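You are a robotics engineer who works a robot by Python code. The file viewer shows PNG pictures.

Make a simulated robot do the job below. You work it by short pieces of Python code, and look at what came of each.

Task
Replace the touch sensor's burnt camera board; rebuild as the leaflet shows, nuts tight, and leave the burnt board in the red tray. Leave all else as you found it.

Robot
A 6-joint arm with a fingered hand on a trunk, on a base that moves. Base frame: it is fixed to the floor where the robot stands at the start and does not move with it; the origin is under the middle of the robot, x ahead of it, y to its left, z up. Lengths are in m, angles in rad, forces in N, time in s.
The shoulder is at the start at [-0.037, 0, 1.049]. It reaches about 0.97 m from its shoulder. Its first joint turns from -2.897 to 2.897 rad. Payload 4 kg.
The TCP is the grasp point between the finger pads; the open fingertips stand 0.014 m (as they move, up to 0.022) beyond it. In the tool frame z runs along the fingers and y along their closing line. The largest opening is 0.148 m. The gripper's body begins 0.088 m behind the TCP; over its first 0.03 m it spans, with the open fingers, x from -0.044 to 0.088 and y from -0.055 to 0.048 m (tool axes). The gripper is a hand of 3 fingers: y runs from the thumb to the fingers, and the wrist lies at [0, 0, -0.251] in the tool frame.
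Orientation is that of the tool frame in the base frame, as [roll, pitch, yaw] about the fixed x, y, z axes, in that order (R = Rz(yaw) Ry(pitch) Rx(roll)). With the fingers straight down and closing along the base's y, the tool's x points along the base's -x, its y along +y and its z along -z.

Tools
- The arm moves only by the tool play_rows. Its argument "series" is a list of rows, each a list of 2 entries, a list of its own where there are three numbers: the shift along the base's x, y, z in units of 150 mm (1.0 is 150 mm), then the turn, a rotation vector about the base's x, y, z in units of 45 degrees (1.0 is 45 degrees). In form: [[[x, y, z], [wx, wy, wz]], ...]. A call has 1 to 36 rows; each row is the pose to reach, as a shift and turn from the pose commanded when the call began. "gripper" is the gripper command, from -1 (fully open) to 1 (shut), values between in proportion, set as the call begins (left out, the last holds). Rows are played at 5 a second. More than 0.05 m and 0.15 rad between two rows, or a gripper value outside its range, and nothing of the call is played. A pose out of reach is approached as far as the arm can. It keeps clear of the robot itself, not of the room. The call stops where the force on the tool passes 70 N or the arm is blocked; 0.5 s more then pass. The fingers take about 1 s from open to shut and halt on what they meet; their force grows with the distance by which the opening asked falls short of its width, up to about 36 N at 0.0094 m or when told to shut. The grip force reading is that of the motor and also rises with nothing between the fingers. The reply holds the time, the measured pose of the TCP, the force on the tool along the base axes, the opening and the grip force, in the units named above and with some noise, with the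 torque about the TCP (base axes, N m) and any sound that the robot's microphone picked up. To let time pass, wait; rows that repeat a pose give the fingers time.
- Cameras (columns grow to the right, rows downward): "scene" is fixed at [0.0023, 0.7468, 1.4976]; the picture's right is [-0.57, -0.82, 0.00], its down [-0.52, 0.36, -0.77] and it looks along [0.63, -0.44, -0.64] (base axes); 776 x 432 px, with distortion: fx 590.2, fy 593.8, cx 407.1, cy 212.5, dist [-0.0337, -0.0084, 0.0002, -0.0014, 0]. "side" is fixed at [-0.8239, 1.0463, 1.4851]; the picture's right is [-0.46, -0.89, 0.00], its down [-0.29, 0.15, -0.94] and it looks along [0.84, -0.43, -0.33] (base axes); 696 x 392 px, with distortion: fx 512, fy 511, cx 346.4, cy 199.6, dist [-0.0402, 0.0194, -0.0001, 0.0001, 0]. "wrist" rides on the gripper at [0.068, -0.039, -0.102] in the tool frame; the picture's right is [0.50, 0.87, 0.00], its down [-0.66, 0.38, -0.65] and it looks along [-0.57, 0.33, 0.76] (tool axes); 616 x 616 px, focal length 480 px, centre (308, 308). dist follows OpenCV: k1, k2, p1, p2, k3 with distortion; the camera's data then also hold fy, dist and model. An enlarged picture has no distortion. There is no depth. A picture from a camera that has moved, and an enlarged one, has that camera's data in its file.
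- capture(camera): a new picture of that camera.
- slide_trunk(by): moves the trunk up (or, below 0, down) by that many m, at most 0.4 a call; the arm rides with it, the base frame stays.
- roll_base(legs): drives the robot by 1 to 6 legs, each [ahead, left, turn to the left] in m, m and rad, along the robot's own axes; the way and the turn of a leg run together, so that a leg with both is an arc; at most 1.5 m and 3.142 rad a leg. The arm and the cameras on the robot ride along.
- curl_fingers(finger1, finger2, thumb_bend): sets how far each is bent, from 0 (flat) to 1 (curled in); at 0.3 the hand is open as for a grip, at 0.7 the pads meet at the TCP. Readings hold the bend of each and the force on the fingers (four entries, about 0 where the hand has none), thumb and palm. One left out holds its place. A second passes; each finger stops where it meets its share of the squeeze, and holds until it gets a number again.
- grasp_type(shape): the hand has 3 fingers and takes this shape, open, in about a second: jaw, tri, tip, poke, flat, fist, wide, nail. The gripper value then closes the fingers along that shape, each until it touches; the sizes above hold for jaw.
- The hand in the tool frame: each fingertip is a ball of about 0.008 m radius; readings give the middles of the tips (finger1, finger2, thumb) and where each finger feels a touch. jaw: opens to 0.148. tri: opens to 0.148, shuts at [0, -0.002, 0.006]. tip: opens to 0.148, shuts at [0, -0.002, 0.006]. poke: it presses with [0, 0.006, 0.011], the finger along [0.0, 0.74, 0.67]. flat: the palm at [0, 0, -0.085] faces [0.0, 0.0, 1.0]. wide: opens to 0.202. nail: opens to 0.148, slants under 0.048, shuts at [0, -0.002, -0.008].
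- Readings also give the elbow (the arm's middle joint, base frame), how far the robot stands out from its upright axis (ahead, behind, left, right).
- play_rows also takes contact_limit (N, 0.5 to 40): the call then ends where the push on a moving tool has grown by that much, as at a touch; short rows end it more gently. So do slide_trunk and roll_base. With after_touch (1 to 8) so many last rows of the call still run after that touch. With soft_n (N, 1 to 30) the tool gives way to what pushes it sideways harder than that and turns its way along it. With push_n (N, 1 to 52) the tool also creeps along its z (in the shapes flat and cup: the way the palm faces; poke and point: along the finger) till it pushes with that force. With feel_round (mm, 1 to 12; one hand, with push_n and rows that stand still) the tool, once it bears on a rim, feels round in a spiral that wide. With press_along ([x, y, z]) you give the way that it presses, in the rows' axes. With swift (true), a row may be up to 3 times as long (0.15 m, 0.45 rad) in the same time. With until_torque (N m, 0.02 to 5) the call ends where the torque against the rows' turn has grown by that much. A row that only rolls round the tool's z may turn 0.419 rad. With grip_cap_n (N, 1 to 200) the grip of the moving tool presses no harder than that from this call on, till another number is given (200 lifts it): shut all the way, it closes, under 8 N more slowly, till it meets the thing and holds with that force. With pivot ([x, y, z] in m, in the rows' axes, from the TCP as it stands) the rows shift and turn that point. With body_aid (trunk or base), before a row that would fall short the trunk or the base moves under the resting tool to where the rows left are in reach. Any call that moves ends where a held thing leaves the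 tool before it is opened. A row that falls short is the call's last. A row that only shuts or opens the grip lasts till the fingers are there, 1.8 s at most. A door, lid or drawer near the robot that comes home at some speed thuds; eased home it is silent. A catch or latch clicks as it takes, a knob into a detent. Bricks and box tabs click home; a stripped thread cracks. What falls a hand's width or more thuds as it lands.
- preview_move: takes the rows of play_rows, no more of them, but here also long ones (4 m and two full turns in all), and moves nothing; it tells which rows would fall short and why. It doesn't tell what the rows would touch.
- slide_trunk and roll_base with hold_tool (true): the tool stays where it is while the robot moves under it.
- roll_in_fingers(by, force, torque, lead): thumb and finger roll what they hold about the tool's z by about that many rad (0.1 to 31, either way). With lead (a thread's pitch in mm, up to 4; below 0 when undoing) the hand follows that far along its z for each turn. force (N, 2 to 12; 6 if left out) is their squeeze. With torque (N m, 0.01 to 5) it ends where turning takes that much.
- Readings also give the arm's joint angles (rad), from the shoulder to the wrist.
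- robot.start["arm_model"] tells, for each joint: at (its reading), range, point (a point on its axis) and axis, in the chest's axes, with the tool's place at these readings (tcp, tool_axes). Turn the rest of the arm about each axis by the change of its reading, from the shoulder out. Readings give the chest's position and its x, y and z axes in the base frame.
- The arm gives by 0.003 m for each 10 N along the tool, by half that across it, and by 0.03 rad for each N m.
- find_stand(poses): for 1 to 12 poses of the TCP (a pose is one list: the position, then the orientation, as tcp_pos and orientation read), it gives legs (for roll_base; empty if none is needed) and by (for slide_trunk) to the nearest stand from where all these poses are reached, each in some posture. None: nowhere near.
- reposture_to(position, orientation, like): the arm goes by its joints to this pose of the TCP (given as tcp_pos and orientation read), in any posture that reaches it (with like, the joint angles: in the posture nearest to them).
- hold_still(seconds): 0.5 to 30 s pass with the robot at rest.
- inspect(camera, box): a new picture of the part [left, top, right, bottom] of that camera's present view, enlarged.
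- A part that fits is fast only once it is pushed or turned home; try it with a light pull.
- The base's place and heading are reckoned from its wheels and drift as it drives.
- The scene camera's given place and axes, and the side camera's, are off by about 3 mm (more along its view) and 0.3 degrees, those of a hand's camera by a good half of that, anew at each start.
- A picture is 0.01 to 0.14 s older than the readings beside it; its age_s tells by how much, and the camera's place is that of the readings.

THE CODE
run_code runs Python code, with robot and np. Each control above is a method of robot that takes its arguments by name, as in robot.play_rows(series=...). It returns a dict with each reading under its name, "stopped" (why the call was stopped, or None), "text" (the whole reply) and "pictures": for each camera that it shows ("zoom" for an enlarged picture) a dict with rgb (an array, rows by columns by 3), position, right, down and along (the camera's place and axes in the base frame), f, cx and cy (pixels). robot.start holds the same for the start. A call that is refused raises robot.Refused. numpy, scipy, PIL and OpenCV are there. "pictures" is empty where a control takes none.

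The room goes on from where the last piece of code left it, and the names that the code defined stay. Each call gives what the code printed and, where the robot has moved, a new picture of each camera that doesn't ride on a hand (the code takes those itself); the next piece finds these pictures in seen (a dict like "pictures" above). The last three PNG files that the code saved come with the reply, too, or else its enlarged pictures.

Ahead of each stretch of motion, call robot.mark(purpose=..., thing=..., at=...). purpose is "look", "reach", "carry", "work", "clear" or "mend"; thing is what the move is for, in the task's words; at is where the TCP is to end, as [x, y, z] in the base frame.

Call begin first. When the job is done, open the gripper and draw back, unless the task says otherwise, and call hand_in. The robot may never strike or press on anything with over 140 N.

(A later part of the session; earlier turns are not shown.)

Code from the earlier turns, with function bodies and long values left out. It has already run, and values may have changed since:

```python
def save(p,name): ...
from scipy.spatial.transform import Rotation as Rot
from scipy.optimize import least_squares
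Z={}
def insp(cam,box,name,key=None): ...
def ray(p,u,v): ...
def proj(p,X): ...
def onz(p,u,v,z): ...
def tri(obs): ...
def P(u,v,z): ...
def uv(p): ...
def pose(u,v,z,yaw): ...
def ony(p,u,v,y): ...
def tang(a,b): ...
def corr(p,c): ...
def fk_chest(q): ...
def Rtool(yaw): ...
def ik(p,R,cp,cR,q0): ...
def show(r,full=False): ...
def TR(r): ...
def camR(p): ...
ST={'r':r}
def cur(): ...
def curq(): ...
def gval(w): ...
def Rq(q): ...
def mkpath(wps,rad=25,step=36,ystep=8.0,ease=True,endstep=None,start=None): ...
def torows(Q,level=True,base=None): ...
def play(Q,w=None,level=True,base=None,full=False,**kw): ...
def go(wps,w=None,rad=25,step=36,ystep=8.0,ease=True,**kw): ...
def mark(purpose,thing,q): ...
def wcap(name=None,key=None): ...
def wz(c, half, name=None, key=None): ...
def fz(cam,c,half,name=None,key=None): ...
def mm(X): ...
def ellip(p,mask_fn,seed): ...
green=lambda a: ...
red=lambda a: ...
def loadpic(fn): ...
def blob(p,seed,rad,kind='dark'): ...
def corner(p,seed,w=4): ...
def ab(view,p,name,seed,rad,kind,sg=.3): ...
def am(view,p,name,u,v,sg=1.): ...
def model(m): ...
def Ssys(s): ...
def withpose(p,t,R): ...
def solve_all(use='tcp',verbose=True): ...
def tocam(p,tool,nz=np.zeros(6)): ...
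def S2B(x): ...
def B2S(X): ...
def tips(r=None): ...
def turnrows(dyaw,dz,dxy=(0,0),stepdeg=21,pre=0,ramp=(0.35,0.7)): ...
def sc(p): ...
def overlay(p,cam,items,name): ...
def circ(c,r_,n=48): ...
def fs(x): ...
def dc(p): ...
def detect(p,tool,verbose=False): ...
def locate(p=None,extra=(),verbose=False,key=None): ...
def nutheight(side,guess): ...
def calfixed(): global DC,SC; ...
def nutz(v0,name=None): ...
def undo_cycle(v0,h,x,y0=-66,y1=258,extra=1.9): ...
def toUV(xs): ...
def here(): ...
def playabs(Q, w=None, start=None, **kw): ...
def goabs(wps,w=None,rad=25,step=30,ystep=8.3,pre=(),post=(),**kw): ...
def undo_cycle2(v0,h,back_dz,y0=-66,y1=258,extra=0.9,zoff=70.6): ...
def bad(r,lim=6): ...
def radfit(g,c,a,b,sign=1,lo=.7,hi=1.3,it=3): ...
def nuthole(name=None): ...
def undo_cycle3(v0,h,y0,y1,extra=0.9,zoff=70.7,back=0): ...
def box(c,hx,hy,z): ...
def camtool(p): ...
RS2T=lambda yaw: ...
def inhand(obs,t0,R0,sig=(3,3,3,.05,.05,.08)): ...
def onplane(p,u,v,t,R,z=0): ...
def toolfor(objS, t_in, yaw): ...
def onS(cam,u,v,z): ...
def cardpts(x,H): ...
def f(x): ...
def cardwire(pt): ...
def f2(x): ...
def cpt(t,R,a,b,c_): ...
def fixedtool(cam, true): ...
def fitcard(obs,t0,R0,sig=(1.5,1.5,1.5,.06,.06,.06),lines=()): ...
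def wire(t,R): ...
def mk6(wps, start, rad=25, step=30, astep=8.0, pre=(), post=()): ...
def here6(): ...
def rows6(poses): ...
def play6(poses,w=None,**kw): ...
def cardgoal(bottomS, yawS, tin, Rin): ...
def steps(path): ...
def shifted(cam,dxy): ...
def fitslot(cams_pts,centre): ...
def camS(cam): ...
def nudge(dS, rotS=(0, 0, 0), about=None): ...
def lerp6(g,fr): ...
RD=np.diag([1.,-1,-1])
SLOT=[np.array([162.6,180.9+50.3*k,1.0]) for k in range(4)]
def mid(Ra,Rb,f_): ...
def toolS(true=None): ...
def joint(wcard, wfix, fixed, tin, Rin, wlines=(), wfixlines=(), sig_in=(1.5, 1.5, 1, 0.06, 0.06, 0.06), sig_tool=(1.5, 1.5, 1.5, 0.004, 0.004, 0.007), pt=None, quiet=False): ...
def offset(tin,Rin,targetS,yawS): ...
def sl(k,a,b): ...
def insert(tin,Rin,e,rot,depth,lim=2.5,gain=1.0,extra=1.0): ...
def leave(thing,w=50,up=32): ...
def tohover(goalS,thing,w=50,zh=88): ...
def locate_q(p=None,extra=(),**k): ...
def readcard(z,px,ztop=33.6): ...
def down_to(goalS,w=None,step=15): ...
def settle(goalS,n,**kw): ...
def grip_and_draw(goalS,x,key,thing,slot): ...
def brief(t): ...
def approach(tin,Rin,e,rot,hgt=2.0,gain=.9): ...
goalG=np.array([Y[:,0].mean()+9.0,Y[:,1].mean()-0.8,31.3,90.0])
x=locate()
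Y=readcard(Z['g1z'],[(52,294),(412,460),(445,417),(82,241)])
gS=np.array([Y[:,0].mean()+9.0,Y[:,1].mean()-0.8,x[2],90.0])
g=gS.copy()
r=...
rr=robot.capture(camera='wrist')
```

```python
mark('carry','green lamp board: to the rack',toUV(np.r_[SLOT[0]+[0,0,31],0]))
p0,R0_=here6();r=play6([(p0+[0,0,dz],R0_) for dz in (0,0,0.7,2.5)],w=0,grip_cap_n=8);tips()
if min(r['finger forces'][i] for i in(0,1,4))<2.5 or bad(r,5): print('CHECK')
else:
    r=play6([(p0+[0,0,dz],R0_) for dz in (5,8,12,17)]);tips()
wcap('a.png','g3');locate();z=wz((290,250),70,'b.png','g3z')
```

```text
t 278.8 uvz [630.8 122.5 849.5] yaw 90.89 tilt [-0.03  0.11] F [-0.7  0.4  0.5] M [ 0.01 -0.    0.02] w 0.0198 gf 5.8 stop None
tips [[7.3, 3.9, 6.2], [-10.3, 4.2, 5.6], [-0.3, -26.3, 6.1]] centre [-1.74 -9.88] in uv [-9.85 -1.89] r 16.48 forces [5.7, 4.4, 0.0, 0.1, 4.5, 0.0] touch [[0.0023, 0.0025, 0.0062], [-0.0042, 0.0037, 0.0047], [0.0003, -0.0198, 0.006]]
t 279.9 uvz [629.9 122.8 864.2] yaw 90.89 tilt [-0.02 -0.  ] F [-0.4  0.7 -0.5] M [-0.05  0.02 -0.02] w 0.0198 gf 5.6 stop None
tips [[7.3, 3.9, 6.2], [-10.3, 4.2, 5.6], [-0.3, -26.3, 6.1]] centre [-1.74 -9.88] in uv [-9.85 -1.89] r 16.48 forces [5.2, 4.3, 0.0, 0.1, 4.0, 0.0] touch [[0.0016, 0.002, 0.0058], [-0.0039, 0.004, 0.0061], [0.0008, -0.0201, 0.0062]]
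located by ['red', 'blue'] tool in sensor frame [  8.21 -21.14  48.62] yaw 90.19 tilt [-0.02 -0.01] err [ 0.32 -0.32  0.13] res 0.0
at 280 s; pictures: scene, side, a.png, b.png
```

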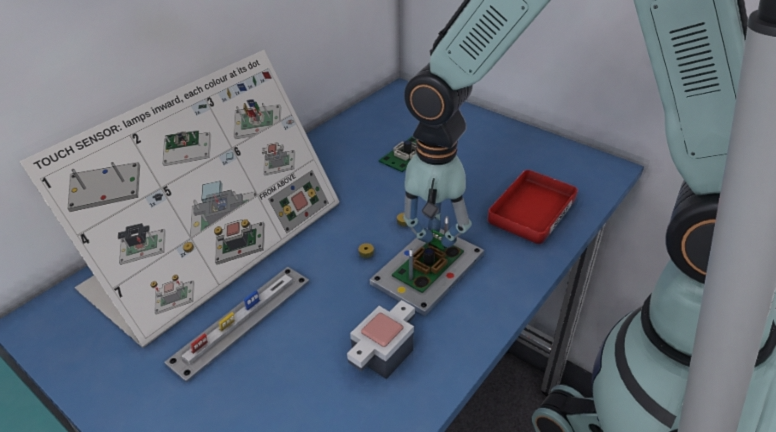

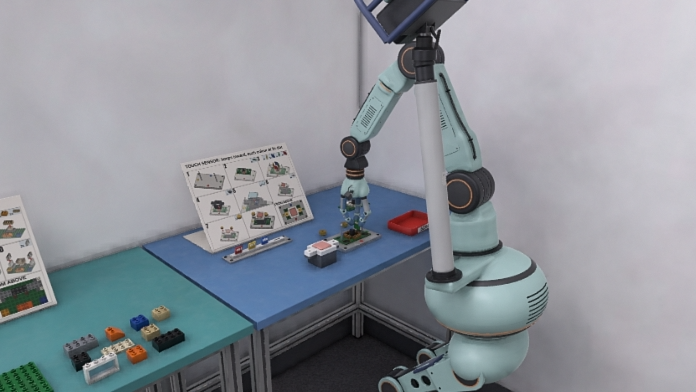

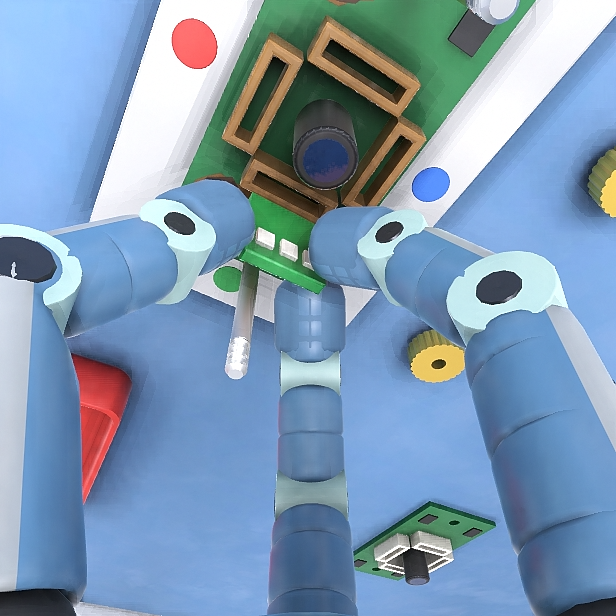

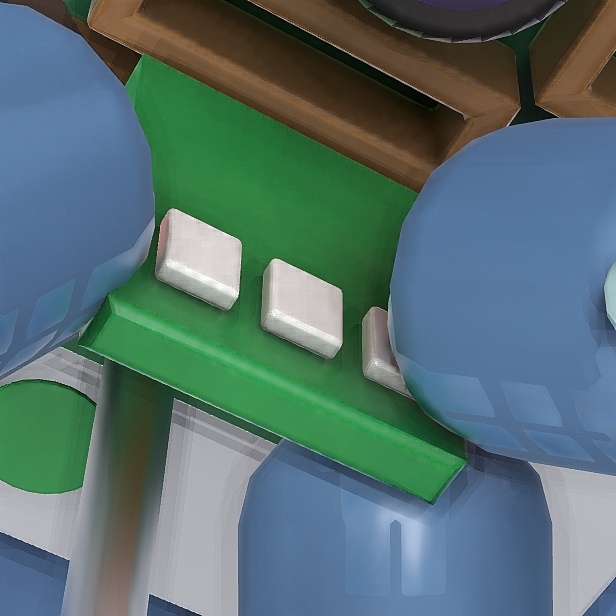

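```python
cw=camtool(Z['g3z'])
tG,RG=fitcard([(cw,(-1,1,0),78,342,1.5),(cw,(-1,-1,0),432,504,1.5),(cw,(1,-1,0),467,460,1.5),(cw,(1,1,0),110,291,1.5),(cw,(1,1,1),142,55,1.5)],np.array([0.0,-8,-3.0]),RD,lines=[(cw,(1,1,1),(1,-1,1),418,192,1.5)])
g=cardgoal(SLOT[0]+[-1.0,2.3,6],180,tG,RG);print(g[0],np.degrees(Rot.from_matrix(g[1]@Rtool(180.8).T).as_rotvec()))
p0,R0_=here6()
path=mk6([(p0+[3,2,46],R0_),(np.r_[p0[:2]+[50,40],915],mid(R0_,g[1],.3)),(g[0]+[-10,-15,35],g[1]),g],(p0,R0_),rad=25,step=30,astep=7.3)
r=play6(path);tips()
wcap('a.png','g4');wz((290,235),70,'b.png','g4z')
fz('side',(783,340,835),18,'c.png','g4d')
```

```text
card top centre [-1.84 -7.98 -3.33] moved [-1.84  0.02 -0.33] turned deg [ 0.9 -0.9  0.9] sd [0.23 0.11 0.35] [0.3 0.3 0.3] 
 res [ 0.1  0.4  0.2 -0.1  0.2 -0.7 -0.6  0.3  0.6 -1.2 -1.6]
[778.5676 336.9526 848.2302] [0.5739 1.0957 0.9022]
t 283.8 uvz [778.4 335.4 848.2] yaw 181.54 tilt [-0.88  0.81] F [ 1.3 -0.7  0.1] M [-0.02 -0.03  0.02] w 0.0195 gf 5.4 stop None
tips [[7.3, 3.9, 6.2], [-8.6, 6.0, 5.6], [0.4, -25.0, 4.6]] centre [-2.5  -9.03] in uv [ 2.74 -8.96] r 16.23 forces [5.5, 4.6, 0.0, 0.1, 3.9, 0.0] touch [[0.0022, 0.0017, 0.0059], [-0.0033, 0.0053, 0.0064], [-0.0001, -0.0195, 0.0065]]
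at 284 s; pictures: scene, side, a.png, b.png, c.png
```

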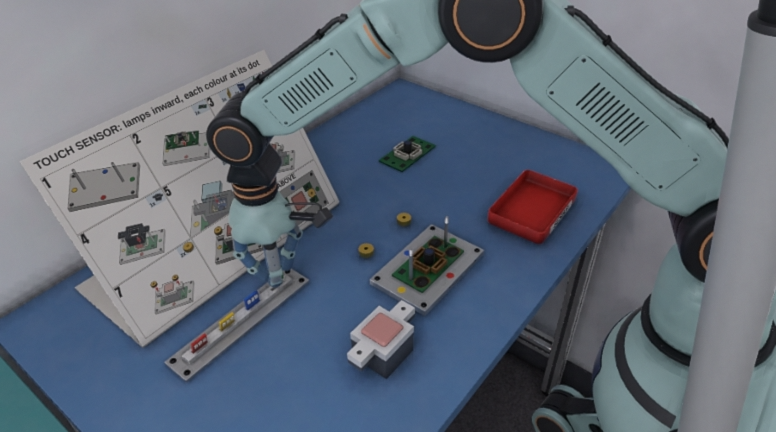

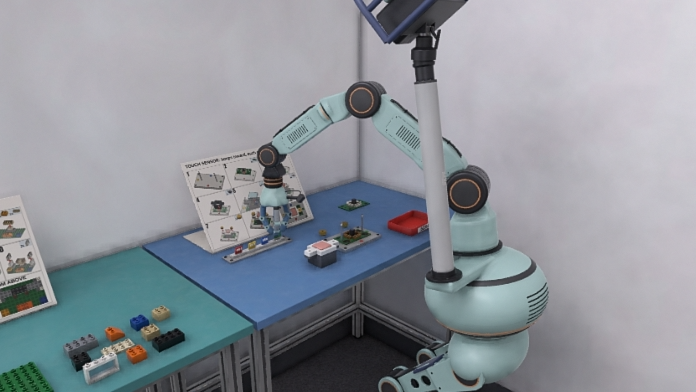

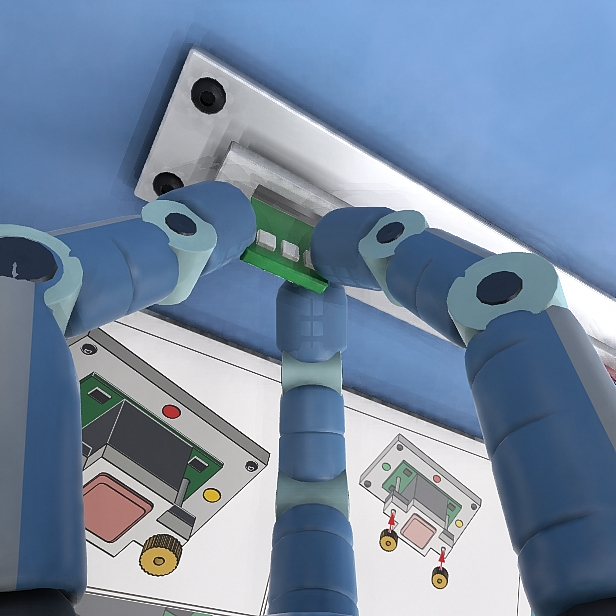

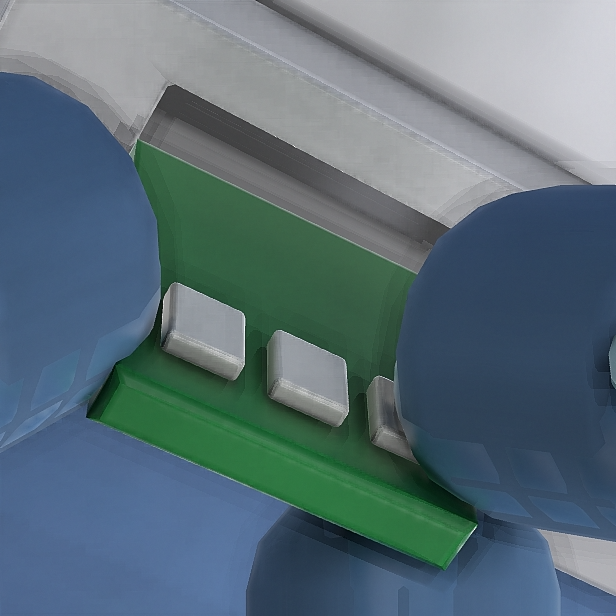

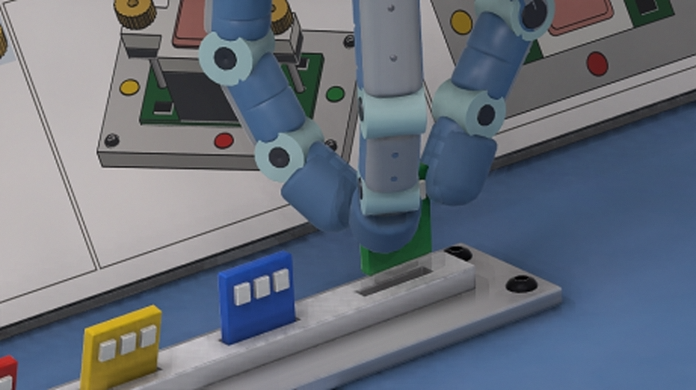

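```python
zz=Z['g4z'];pf=Z['g4']
tG,RG=joint([(zz,(-1,1,0),87,417,1.5),(zz,(-1,-1,0),446,570,1.5),(zz,(1,-1,0),479,524,1.5),(zz,(1,1,0),118,364,1.5),(zz,(1,1,1),138,139,1.5)],
 [(zz,sl(0,-1,-1),171,83,2)],
 [(camS(dc(Z['g4d'])),[(sl(0,-1,1),363,296),(sl(0,-1,-1),432,272),(sl(0,1,1),354,290),(sl(0,1,-1),423,266)],[((1,-1,1),369,276),((1,1,1),431,252)],1.2)],
 tG,RG,wlines=[(zz,(1,1,1),(1,-1,1),417,275,1.5)],wfixlines=[(zz,sl(0,-1,-1),sl(0,-1,1),450,228,2),(zz,sl(0,-1,-1),sl(0,1,-1),140,135,2)])
e,rot=offset(tG,RG,SLOT[0],180)
if np.abs(e[:2]).max()<1.8:
    r=insert(tG,RG,e,rot*.7,7.3,lim=2.5,gain=.85,extra=.5);tips()
    wcap('a.png','g5');wz((290,235),70,'b.png','g5z');fz('side',(783,340,835),18,'c.png','g5d');print(toolS(cur())[0])
```

```text
tool err [ 1.08 -3.88 -0.82] [-0.02 -0.02 -0.02] in-hand change [ 0.22  0.6  -0.19] [ 0.6 -2.7 -1.1] foot sd [0.22 0.14 0.36] 
 res [ 0.5  0.1 -0.6  0.5  0.1 -0.4 -0.1 -0.2 -0.1  0.1  0.4 -0.3 -0.2 -0.2  0.3 -0.2  0.2  1.6  0.1  1.2 -0.4 -0.8  0.5 -1.3  0.2 -0.1 -0.4 -0.3  0.1]
foot rel. target [ 1.1  -2.03  5.41] turned [-0.57 -2.71  0.98]
at 284 s; pictures: none, as the robot has not moved
```

```python
r=insert(tG,RG,e,rot*.8,7.3,lim=2.5,gain=.95,extra=.5);tips()
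wcap('a.png','g5');wz((290,235),70,'b.png','g5z');fz('side',(783,340,835),18,'c.png','g5d');print(toolS(cur())[0])
```

```text
t 286.3 uvz [777.4 338.8 835.6] yaw 180.68 tilt [-3.05  1.6 ] F [ 1.  -0.2 -0.2] M [-0.01  0.03 -0.02] w 0.0204 gf 6.0 stop stopped in row 8: the force on the tool changed by as much as was asked; the commanded pose now lies on the row's line, as far along as the tool got
    ["stopped in row 8: the force on the tool changed by as much as was asked; the commanded pose now lies on the row's line, as far along as the tool got"]
tips [[7.3, 3.9, 6.2], [-9.0, 4.6, 5.2], [0.4, -25.0, 4.6]] centre [-1.43 -9.29] in uv [ 1.53 -9.27] r 15.82 forces [7.1, 6.2, 0.0, 0.0, 4.8, 0.1] touch [[0.0015, 0.002, 0.0058], [-0.0032, 0.0056, 0.006], [0.0003, -0.0185, 0.0059]]
[158.4191 193.0375  19.8926]
at 286 s; pictures: scene, side, a.png, b.png, c.png
```

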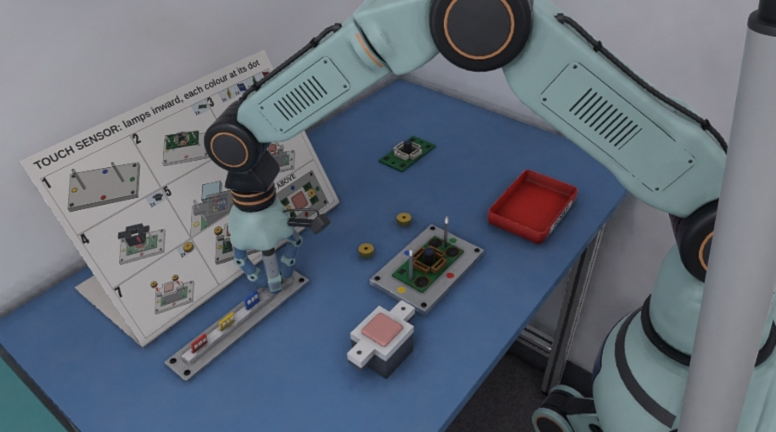

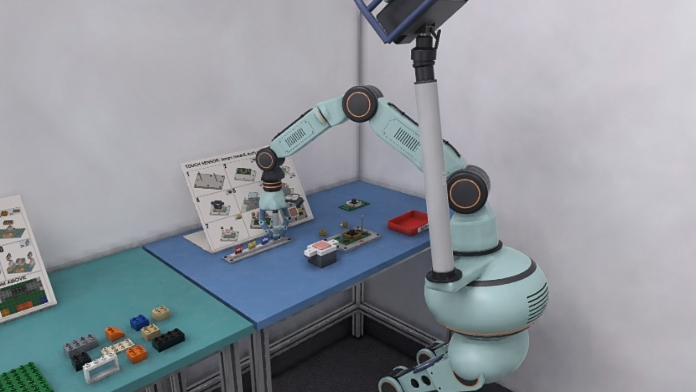

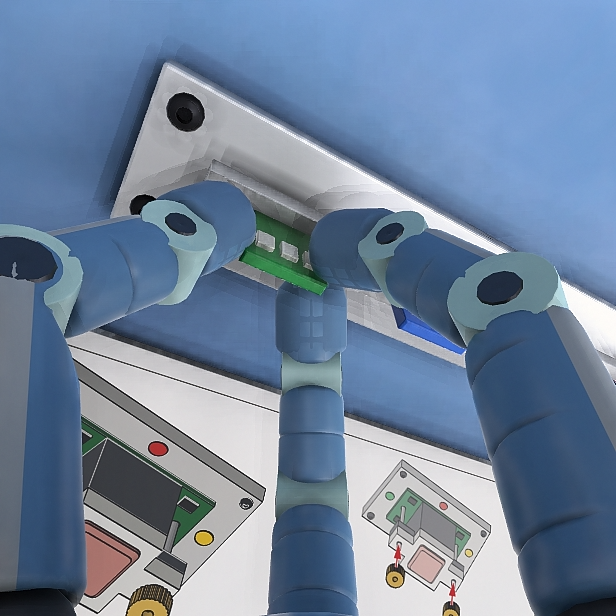

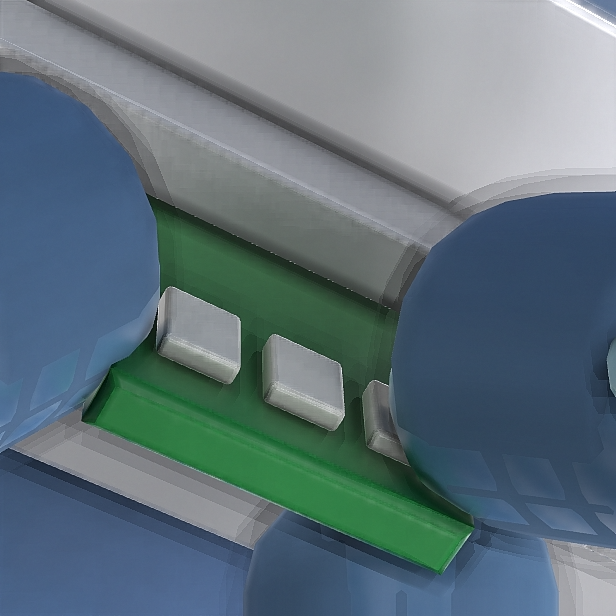

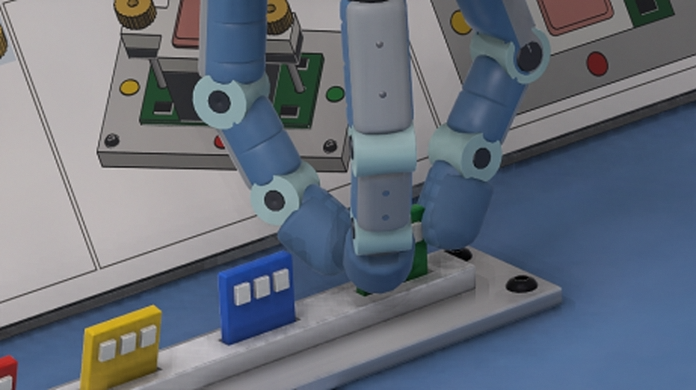

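```python
fz('scene',(550,-98,815),45,'a.png','trS');fz('side',(550,-98,815),22,'b.png','trD');fz('scene',(848,-110,812),24,'c.png','nbS')
```

```text
at 286 s; pictures: a.png, b.png, c.png
```

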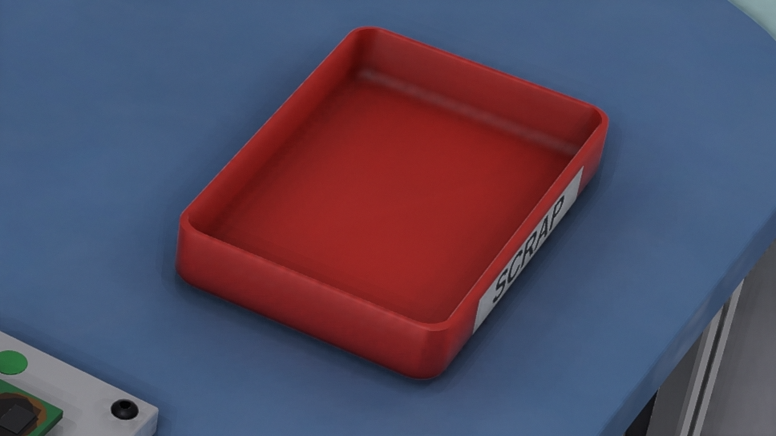

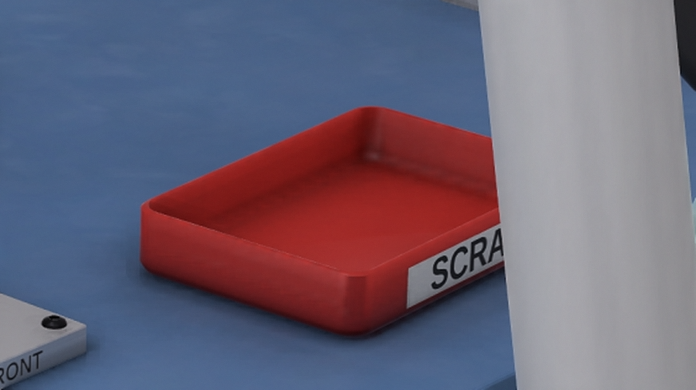

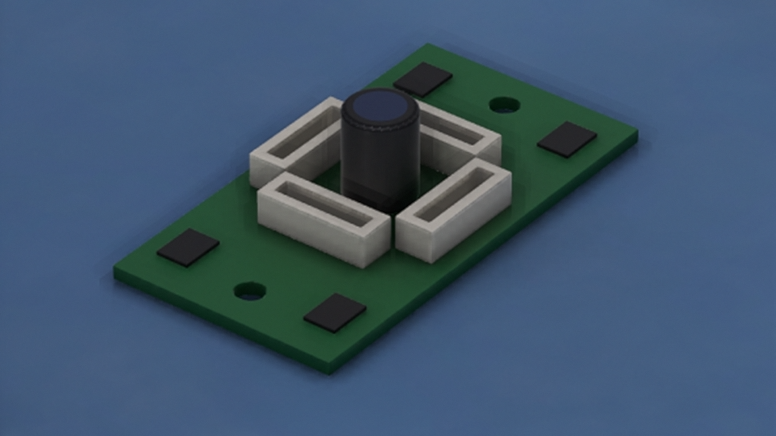

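```python
cS=sc(Z['trS']);cD=dc(Z['trD'])
for zr in (828,832,836,840):
    print(zr,'S',[B2S(onz(cS,u,v,zr/1000))[:2].round(1) for u,v in ((185,208),(352,32),(378,28),(597,107),(607,130),(452,320),(420,328),(187,228))])
    print(zr,'D',[B2S(onz(cD,u,v,zr/1000))[:2].round(1) for u,v in ((148,201),(356,108),(385,107),(490,137),(497,208),(372,272),(340,277),(148,212))])
print('foot',[B2S(onz(cS,u,v,.804))[:2].round(1) for u,v in ((185,283),(405,376),(440,375),(590,180))])
# new board
cn=sc(Z['nbS']);cw=tocam(Z['nb0'],Z['nb0']['tool'],ST['nz_g0'])
ob=[(cn,(1,1),113,267),(cn,(-1,1),331,362),(cn,(-1,-1),639,129),(cn,(1,-1),428,43),(cw,(-1,1),339,146),(cw,(1,1),590,236),(cw,(1,-1),226,475)]
def bp(x,X):
    c_,s_=np.cos(np.radians(x[3])),np.sin(np.radians(x[3]));return S2B([x[0]+c_*X[0]-s_*X[1],x[1]+s_*X[0]+c_*X[1],x[2]+X[2]])
O=[(c_,(a*30.92,b*58.65,3.37),u,v) for c_,(a,b),u,v in ob]+[(cn,(0,48,3.37),250,291),(cn,(0,-48,3.37),504,104),(cn,(0,0,28),380,106),(cw,(0,48,3.37),431,221),(cw,(0,-48,3.37),142,424),(cw,(0,0,28),295,446)]
so=least_squares(lambda x:np.concatenate([proj(c_,bp(x,X))-[u+.5,v+.5] for c_,X,u,v in O]),[226,-255,-12,0]);print(so.x.round(2),so.fun.round(1));NB=so.x
```

```text
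828 S [array([ -10.7, -172.5]), array([  -5.4, -311.7]), array([ -12.4, -320.6]), array([-106.6, -325.1]), array([-116.1, -313.6]), array([-120.1, -175.7]), array([-113. , -164.9]), array([ -17.5, -162.8])]
828 D [array([  -8.5, -173.7]), array([  -1.5, -315.8]), array([  -9.3, -325.3]), array([ -61.8, -327.4]), array([-111.2, -264.8]), array([-116.9, -177.5]), array([-111.3, -164.9]), array([ -16.2, -164.7])]
832 S [array([ -13. , -168.1]), array([  -7.7, -306.4]), array([ -14.7, -315.3]), array([-108.3, -319.7]), array([-117.8, -308.3]), array([-121.7, -171.2]), array([-114.7, -160.5]), array([ -19.7, -158.4])]
832 D [array([ -15. , -165.8]), array([  -8. , -307.2]), array([ -15.8, -316.6]), array([ -68. , -318.6]), array([-117. , -256.5]), array([-122.7, -169.6]), array([-117.2, -157.2]), array([ -22.6, -156.9])]
836 S [array([ -15.3, -163.6]), array([ -10. , -301.1]), array([ -17. , -309.9]), array([-110. , -314.3]), array([-119.5, -303. ]), array([-123.4, -166.8]), array([-116.4, -156. ]), array([ -22., -154.])]
836 D [array([ -21.5, -158. ]), array([ -14.6, -298.5]), array([ -22.4, -307.8]), array([ -74.2, -309.9]), array([-122.9, -248.1]), array([-128.6, -161.8]), array([-123.1, -149.4]), array([ -29.1, -149.1])]
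840 S [array([ -17.6, -159.1]), array([ -12.3, -295.8]), array([ -19.3, -304.6]), array([-111.8, -309. ]), array([-121.1, -297.7]), array([-125. , -162.3]), array([-118.1, -151.6]), array([ -24.2, -149.6])]
840 D [array([ -28.1, -150.2]), array([ -21.1, -289.8]), array([ -28.9, -299.1]), array([ -80.4, -301.1]), array([-128.8, -239.7]), array([-134.4, -153.9]), array([-129. , -141.6]), array([ -35.6, -141.3])]
foot [array([ -20.4, -160.6]), array([-111. , -164.4]), array([-120.8, -172.6]), array([-114.7, -311.2])]
[ 234.2  -250.13  -13.57   -0.07] [ 0.9 -0.1 -1.3  1.5 -2.   3.1 -1.7  3.2 -0.3  4.6 -2.2  3.9  0.3  0.2  0.2  2.  -0.3  4.1 -0.1  1.8 -1.4  1.5  0.5  0.4  0.5  2.4]
at 286 s; pictures: none, as the robot has not moved
```

```python
TRAY=np.array([-64.3,-243.5,-9.2,2.1])
leave('green lamp board',w=42)
goalL=np.array([0,0,28.3,90.0])
tohover(goalL,'burnt camera board',w=42,zh=92)
wcap('a.png','L0');x=locate()
fz('side',(783,400,835),22,'c.png','g6d')
```

```text
t 288.7 uvz [780.  338.5 867.2] yaw 180.68 tilt [-2.94  1.55] F [ 0.7 -1.2 -0.3] M [-0.03 -0.02 -0.01] w 0.0423 gf 0.0 stop None
t 292.1 uvz [621.9 143.3 906.4] yaw 90.78 tilt [-0.15  0.4 ] F [ 0.7  0.1 -0.7] M [-0.03  0.01  0.  ] w 0.0423 gf 0.0 stop None
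located by ['red', 'scrBL', 'scrBR'] tool in sensor frame [ 0.8  -0.16 90.7 ] yaw 90.03 tilt [-0.14  0.44] err [0.65 0.11 0.01] res 0.2
at 292 s; pictures: scene, side, a.png, c.png
```

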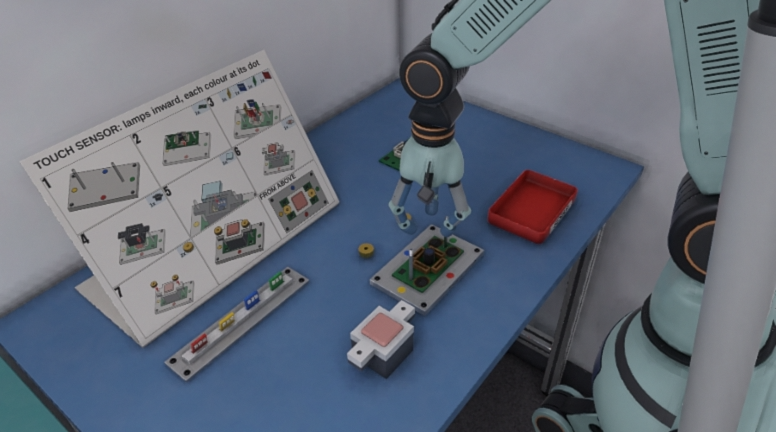

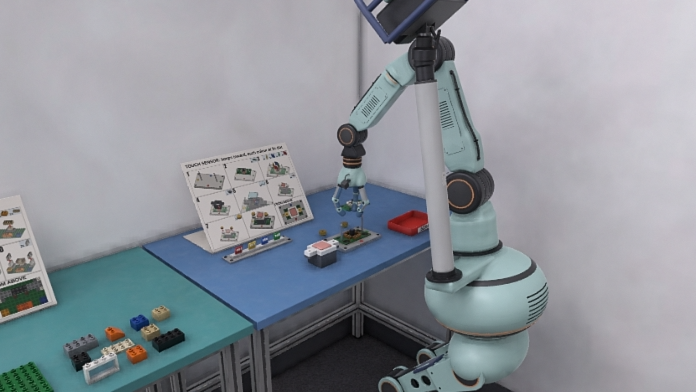

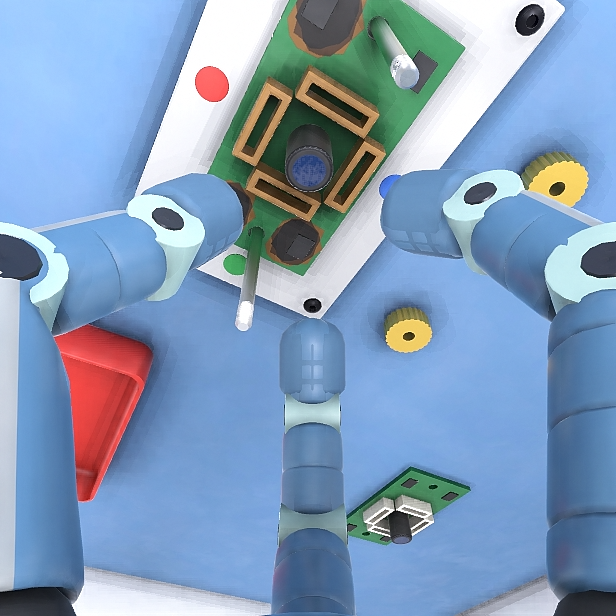

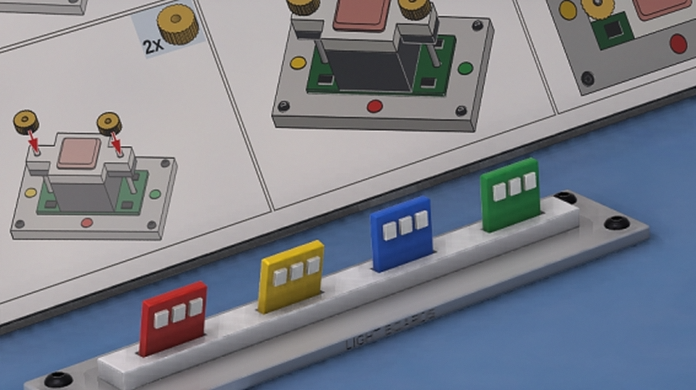

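```python
down_to(goalL)
wcap('a.png','L1');x=locate();z=wz((308,245),70,'b.png','L1z')
u_,v_,sz=blob(Z['L1z'],(308,308),100,'blue') if False else (0,0,0)
```

```text
t 293.7 uvz [621.5 144.5 844.8] yaw 90.72 tilt [ 0.03 -0.06] F [-0.1 -0.1  0.3] M [-0.01 -0.02 -0.01] w 0.0423 gf 0.0 stop None
located by ['red', 'blue'] tool in sensor frame [-0.66  0.23 29.38] yaw 90.09 tilt [ 0.01 -0.07] err [-0.49 -0.79  0.28] res 0.1
at 294 s; pictures: scene, side, a.png, b.png
```

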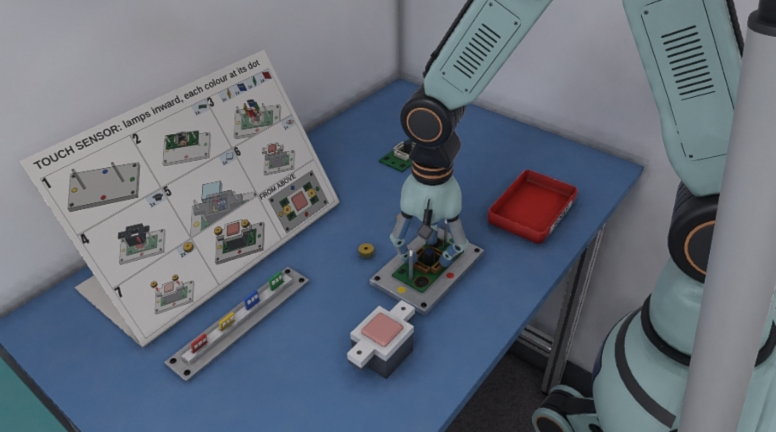

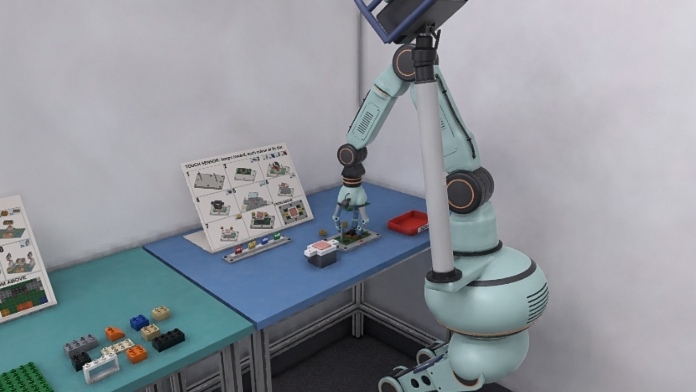

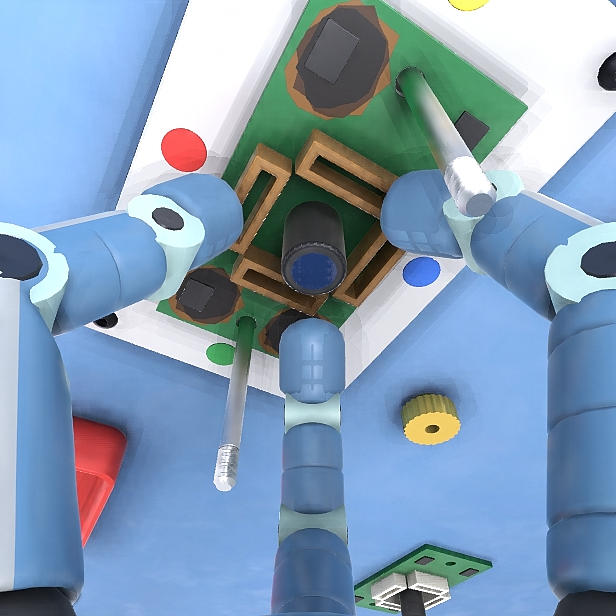

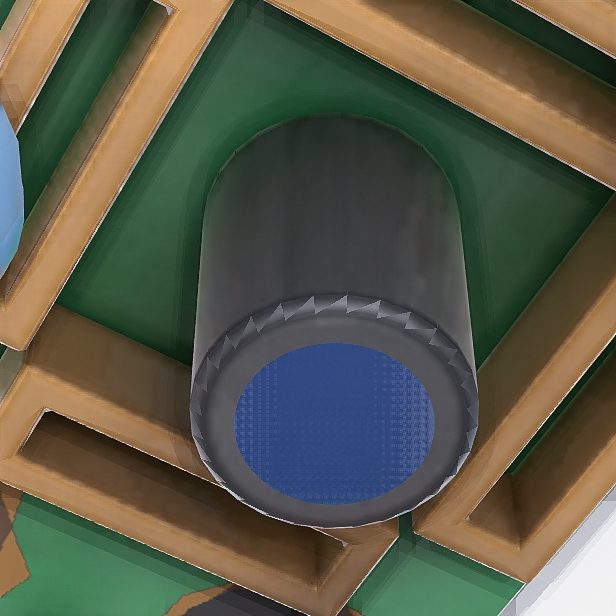

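```python
c=tocam(Z['L1z'],Z['L1z']['tool'],ST['nz']);print('lens',onS(c,335,423,28))
g=np.array([0,0,27.6,90.]);g[:3]=x[:3]+(g[:3]-x[:3])*.8
r=settle(g,7,w=0,grip_cap_n=10);tips()
if min(r['finger forces'][i] for i in(0,1,4))<1.5 or bad(r,4): print('CHECK')
else:
    mark('carry','burnt camera board: to the red tray',toUV([TRAY[0],TRAY[1],TRAY[2]+28,92]))
    p0,R0_=here6();r=play6([(p0+[0,0,dz],R0_) for dz in (0.7,2.5,6,11,16)]);tips()
wcap('a.png','L2');x=locate();fz('side',(622,143,845),25,'c.png','L2d')
```

```text
lens [ 0.0674 -0.5162 28.    ]
t 295.5 uvz [620.7 144.9 842.9] yaw 90.72 tilt [ 0.03 -0.06] F [0.  0.1 0.4] M [ 0.01  0.03 -0.02] w 0.0141 gf 7.2 stop None
    ['mean force: [-0.22, 0.26, 0.11]']
tips [[12.6, 7.2, 5.2], [-14.4, 8.1, 4.3], [0.3, -13.6, 5.5]] centre [-1.11  1.27] in uv [ 1.29 -1.1 ] r 14.94 forces [6.3, 5.3, 0.0, 0.1, 6.0, 0.0] touch [[0.0062, 0.0043, 0.006], [-0.008, 0.0043, 0.0054], [-0.0009, -0.0091, 0.0056]]
t 297.0 uvz [621.5 143.1 858.2] yaw 90.72 tilt [0.03 0.06] F [-0.2  0.9 -1.9] M [-0.   -0.01  0.01] w 0.0148 gf 10.0 stop None
tips [[12.6, 7.2, 5.2], [-13.3, 8.2, 4.9], [-0.2, -14.2, 4.7]] centre [-0.62  0.58] in uv [ 0.59 -0.62] r 14.79 forces [7.9, 7.2, 0.0, 0.0, 7.5, 0.0] touch [[0.0072, 0.0052, 0.0065], [-0.0079, 0.005, 0.0058], [-0.0013, -0.0077, 0.006]]
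located by ['red'] tool in sensor frame [ 0.68 -0.26 42.38] yaw 89.88 tilt [0.05 0.06] err [ 0.91  0.2  -0.11] res 0.1
at 297 s; pictures: scene, side, a.png, c.png
```

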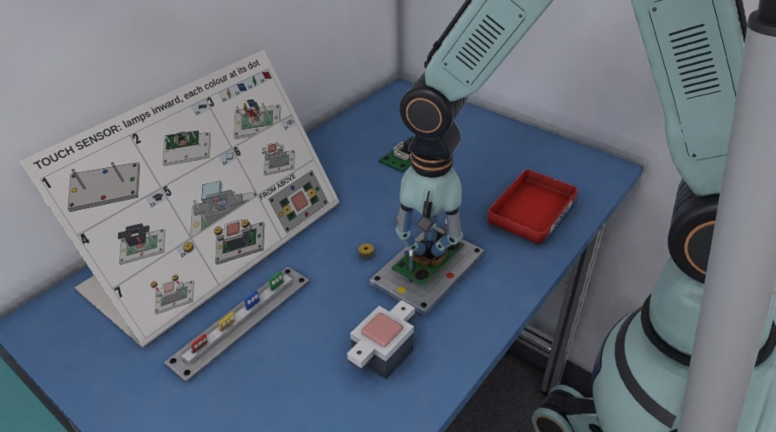

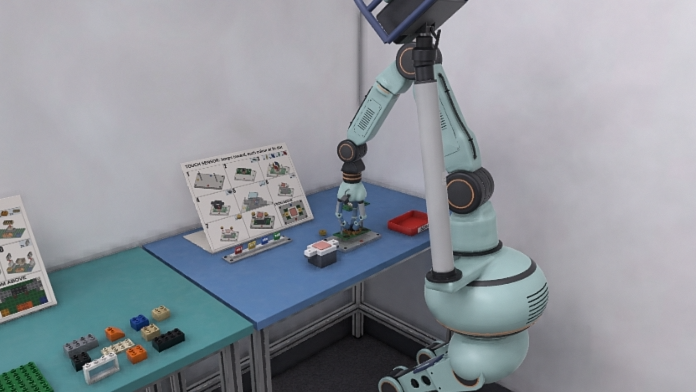

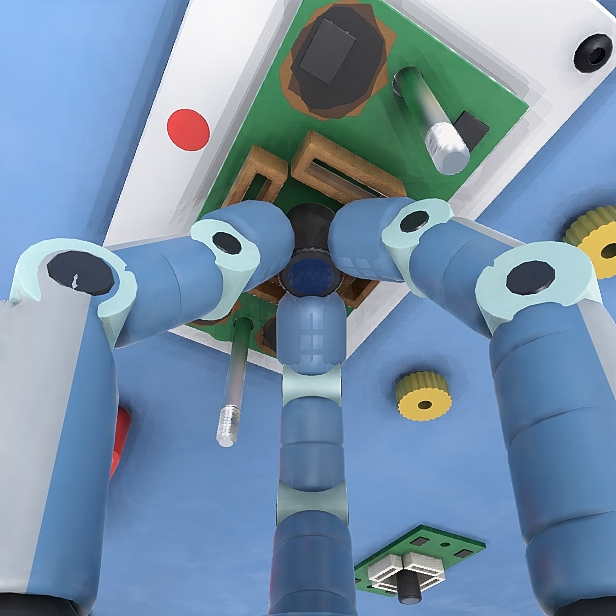

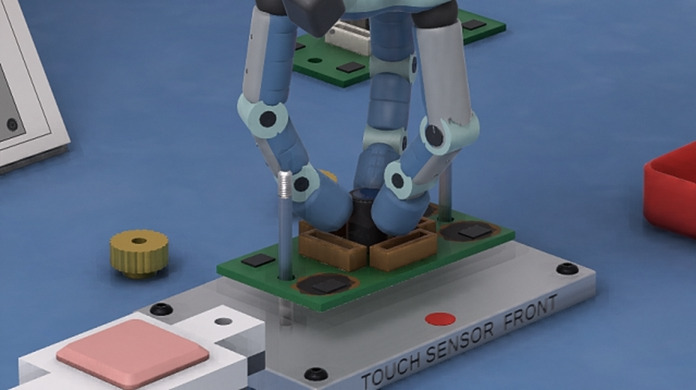

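```python
p0,R0_=here6();Rg=Rtool(90.8);d=np.array([-0.4,0,0])
r=play6([(p0+d*min(1,dz/20)+[0,0,dz],R0_) for dz in (4,10,17,24,31,38,45,51,57,63)],contact_limit=6);tips()
wcap('a.png','L3');x=locate();fz('side',(622,143,880),25,'c.png','L3d')
```

```text
t 299.9 uvz [622.1 144.  922. ] yaw 90.72 tilt [0.03 0.06] F [ 0.5  0.8 -1.1] M [-0.02 -0.04 -0.02] w 0.0146 gf 10.1 stop None
tips [[11.4, 7.0, 6.4], [-13.3, 8.2, 4.9], [-0.2, -14.2, 4.7]] centre [-1.31  0.18] in uv [ 0.2  -1.31] r 14.42 forces [9.7, 9.2, 0.0, 0.0, 8.2, 0.0] touch [[0.0073, 0.0042, 0.0061], [-0.009, 0.005, 0.0048], [-0.0007, -0.0084, 0.0056]]
located by ['red', 'scrFR'] tool in sensor frame [  0.69   0.2  106.26] yaw 90.08 tilt [0.05 0.05] err [ 0.29 -0.29 -0.04] res 0.1
at 300 s; pictures: scene, side, a.png, c.png
```

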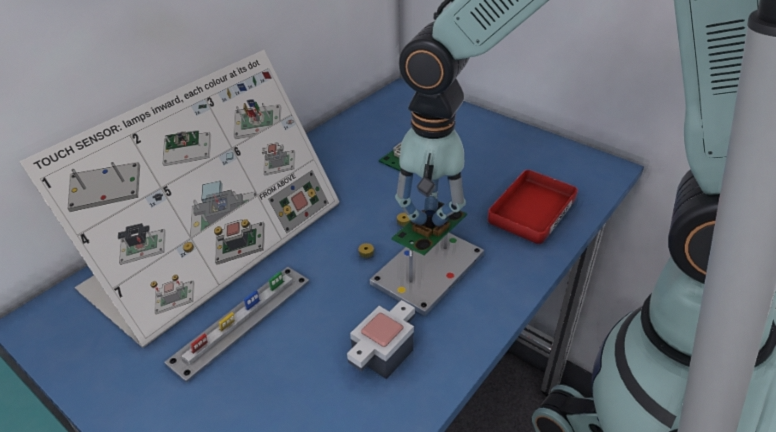

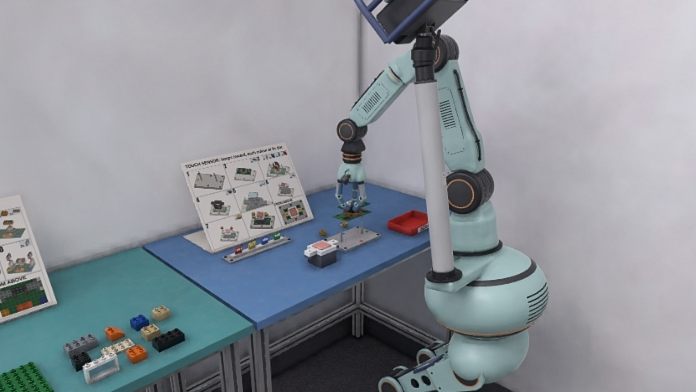

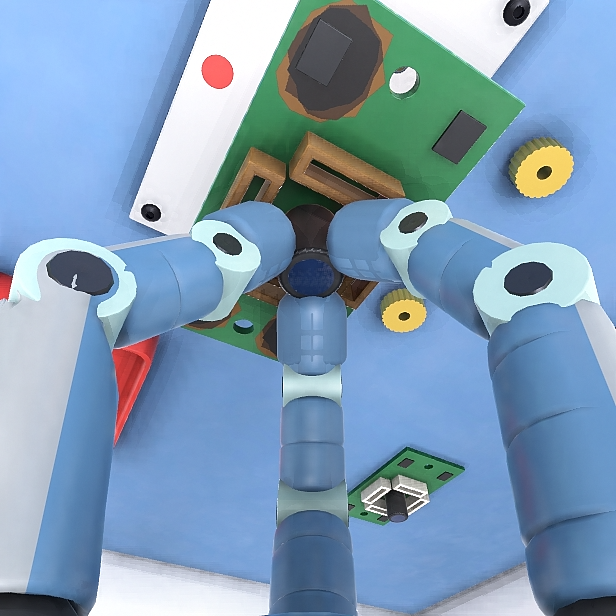

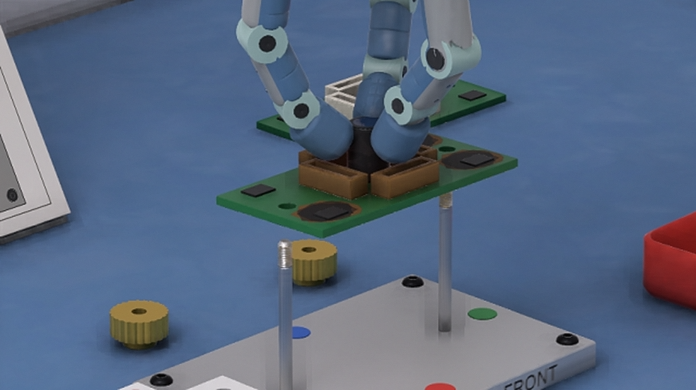

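```python
tg=toUV([TRAY[0],TRAY[1],TRAY[2]+27.4+9,90+TRAY[3]]);Rg=Rtool(tg[3]);p0,R0_=here6()
path=mk6([(p0+[-35,-70,8],mid(R0_,Rg,.3)),(tg[:3]+[3,20,55],Rg),(tg[:3]+[0,0,22],Rg),(tg[:3],Rg)],(p0,R0_),rad=25,step=27,astep=7.3)
print(robot.preview_move(series=rows6(path))['text'])
print(np.array([B2S(P(*(p_[0]/1000))) for p_ in path]).round(0))
r=play6(path);tips()
wcap('a.png','L4');fz('scene',(558,-100,825),45,'c.png','L4s')
```

```text
every row is in reach
fingertips at the last pose, as now bent (base frame): [[0.567, 0.088, 0.837], [0.577, 0.065, 0.838], [0.551, 0.07, 0.838]]
[[  -5.  -10.  107.]
 [ -15.  -31.  110.]
 [ -27.  -54.  112.]
 [ -36.  -78.  112.]
 [ -41. -103.  107.]
 [ -45. -128.  102.]
 [ -49. -153.   97.]
 [ -53. -178.   92.]
 [ -58. -203.   86.]
 [ -61. -225.   75.]
 [ -64. -240.   54.]
 [ -64. -244.   36.]
 [ -64. -244.   27.]]
t 303.0 uvz [ 559.  -102.6  843.2] yaw 92.49 tilt [ 0.11 -0.51] F [-0.  -0.7 -0.5] M [ 0.04  0.02 -0.01] w 0.014 gf 10.1 stop None
tips [[11.4, 7.0, 6.4], [-13.3, 8.2, 4.9], [0.0, -12.8, 5.2]] centre [-1.27  1.11] in uv [ 1.16 -1.22] r 13.97 forces [10.3, 9.1, 0.0, 0.0, 7.7, 0.0] touch [[0.0071, 0.0049, 0.0061], [-0.0091, 0.0055, 0.0052], [-0.0018, -0.0083, 0.0047]]
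at 303 s; pictures: scene, side, a.png, c.png
```

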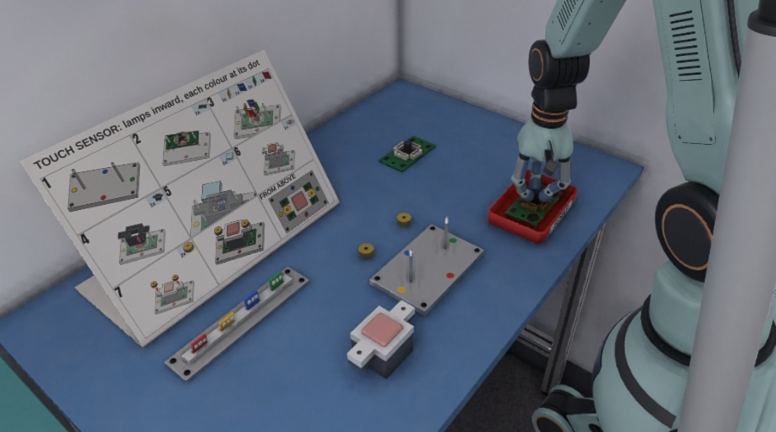

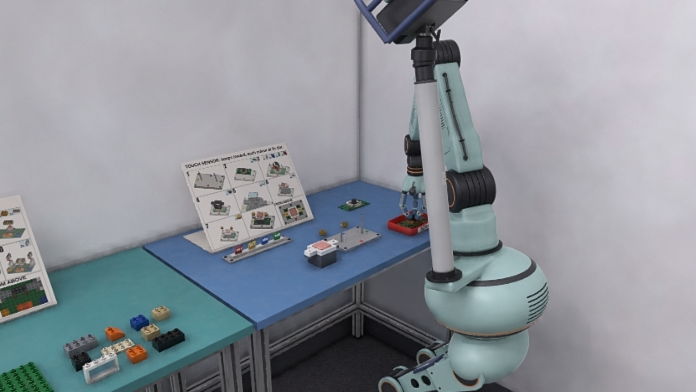

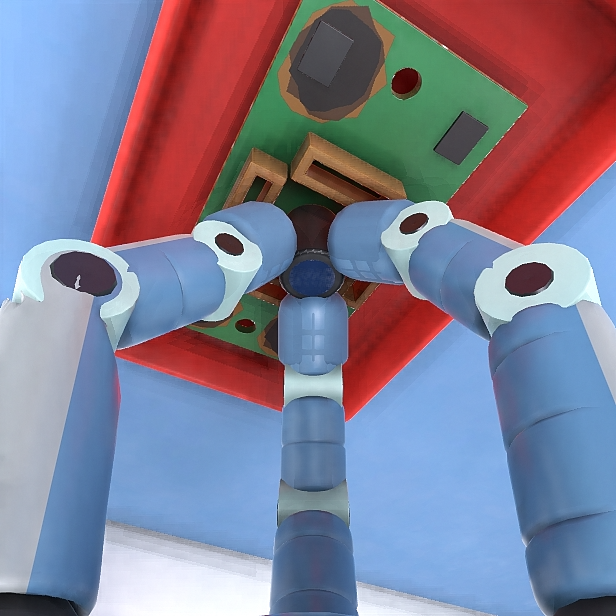

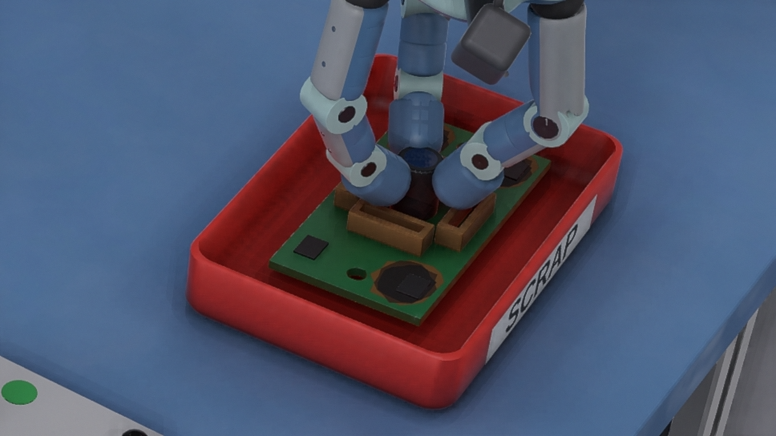

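```python
p0,R0_=here6()
r=play6([(p0+[0,0,-dz],R0_) for dz in (3,6,8,9.5,11,12.5,14)],contact_limit=2.5);tips();print(toolS(cur())[0])
```

```text
t 304.8 uvz [ 560.6 -101.5  834.4] yaw 92.38 tilt [ 0.11 -0.51] F [-0.3  0.2  1.2] M [-0.02  0.01  0.01] w 0.0139 gf 10.2 stop stopped in row 6: the force on the tool changed by as much as was asked; the commanded pose now lies on the row's line, as far along as the tool got
    ["stopped in row 6: the force on the tool changed by as much as was asked; the commanded pose now lies on the row's line, as far along as the tool got"]
tips [[11.4, 7.0, 6.4], [-13.3, 8.2, 4.9], [0.5, -13.3, 6.1]] centre [-1.28  0.73] in uv [ 0.79 -1.25] r 14.15 forces [10.1, 9.2, 0.0, 0.0, 7.4, 0.1] touch [[0.0076, 0.0053, 0.0059], [-0.0087, 0.0064, 0.0053], [-0.0006, -0.0086, 0.006]]
[ -64.5758 -244.1567   18.6926]
at 305 s; pictures: scene, side
```

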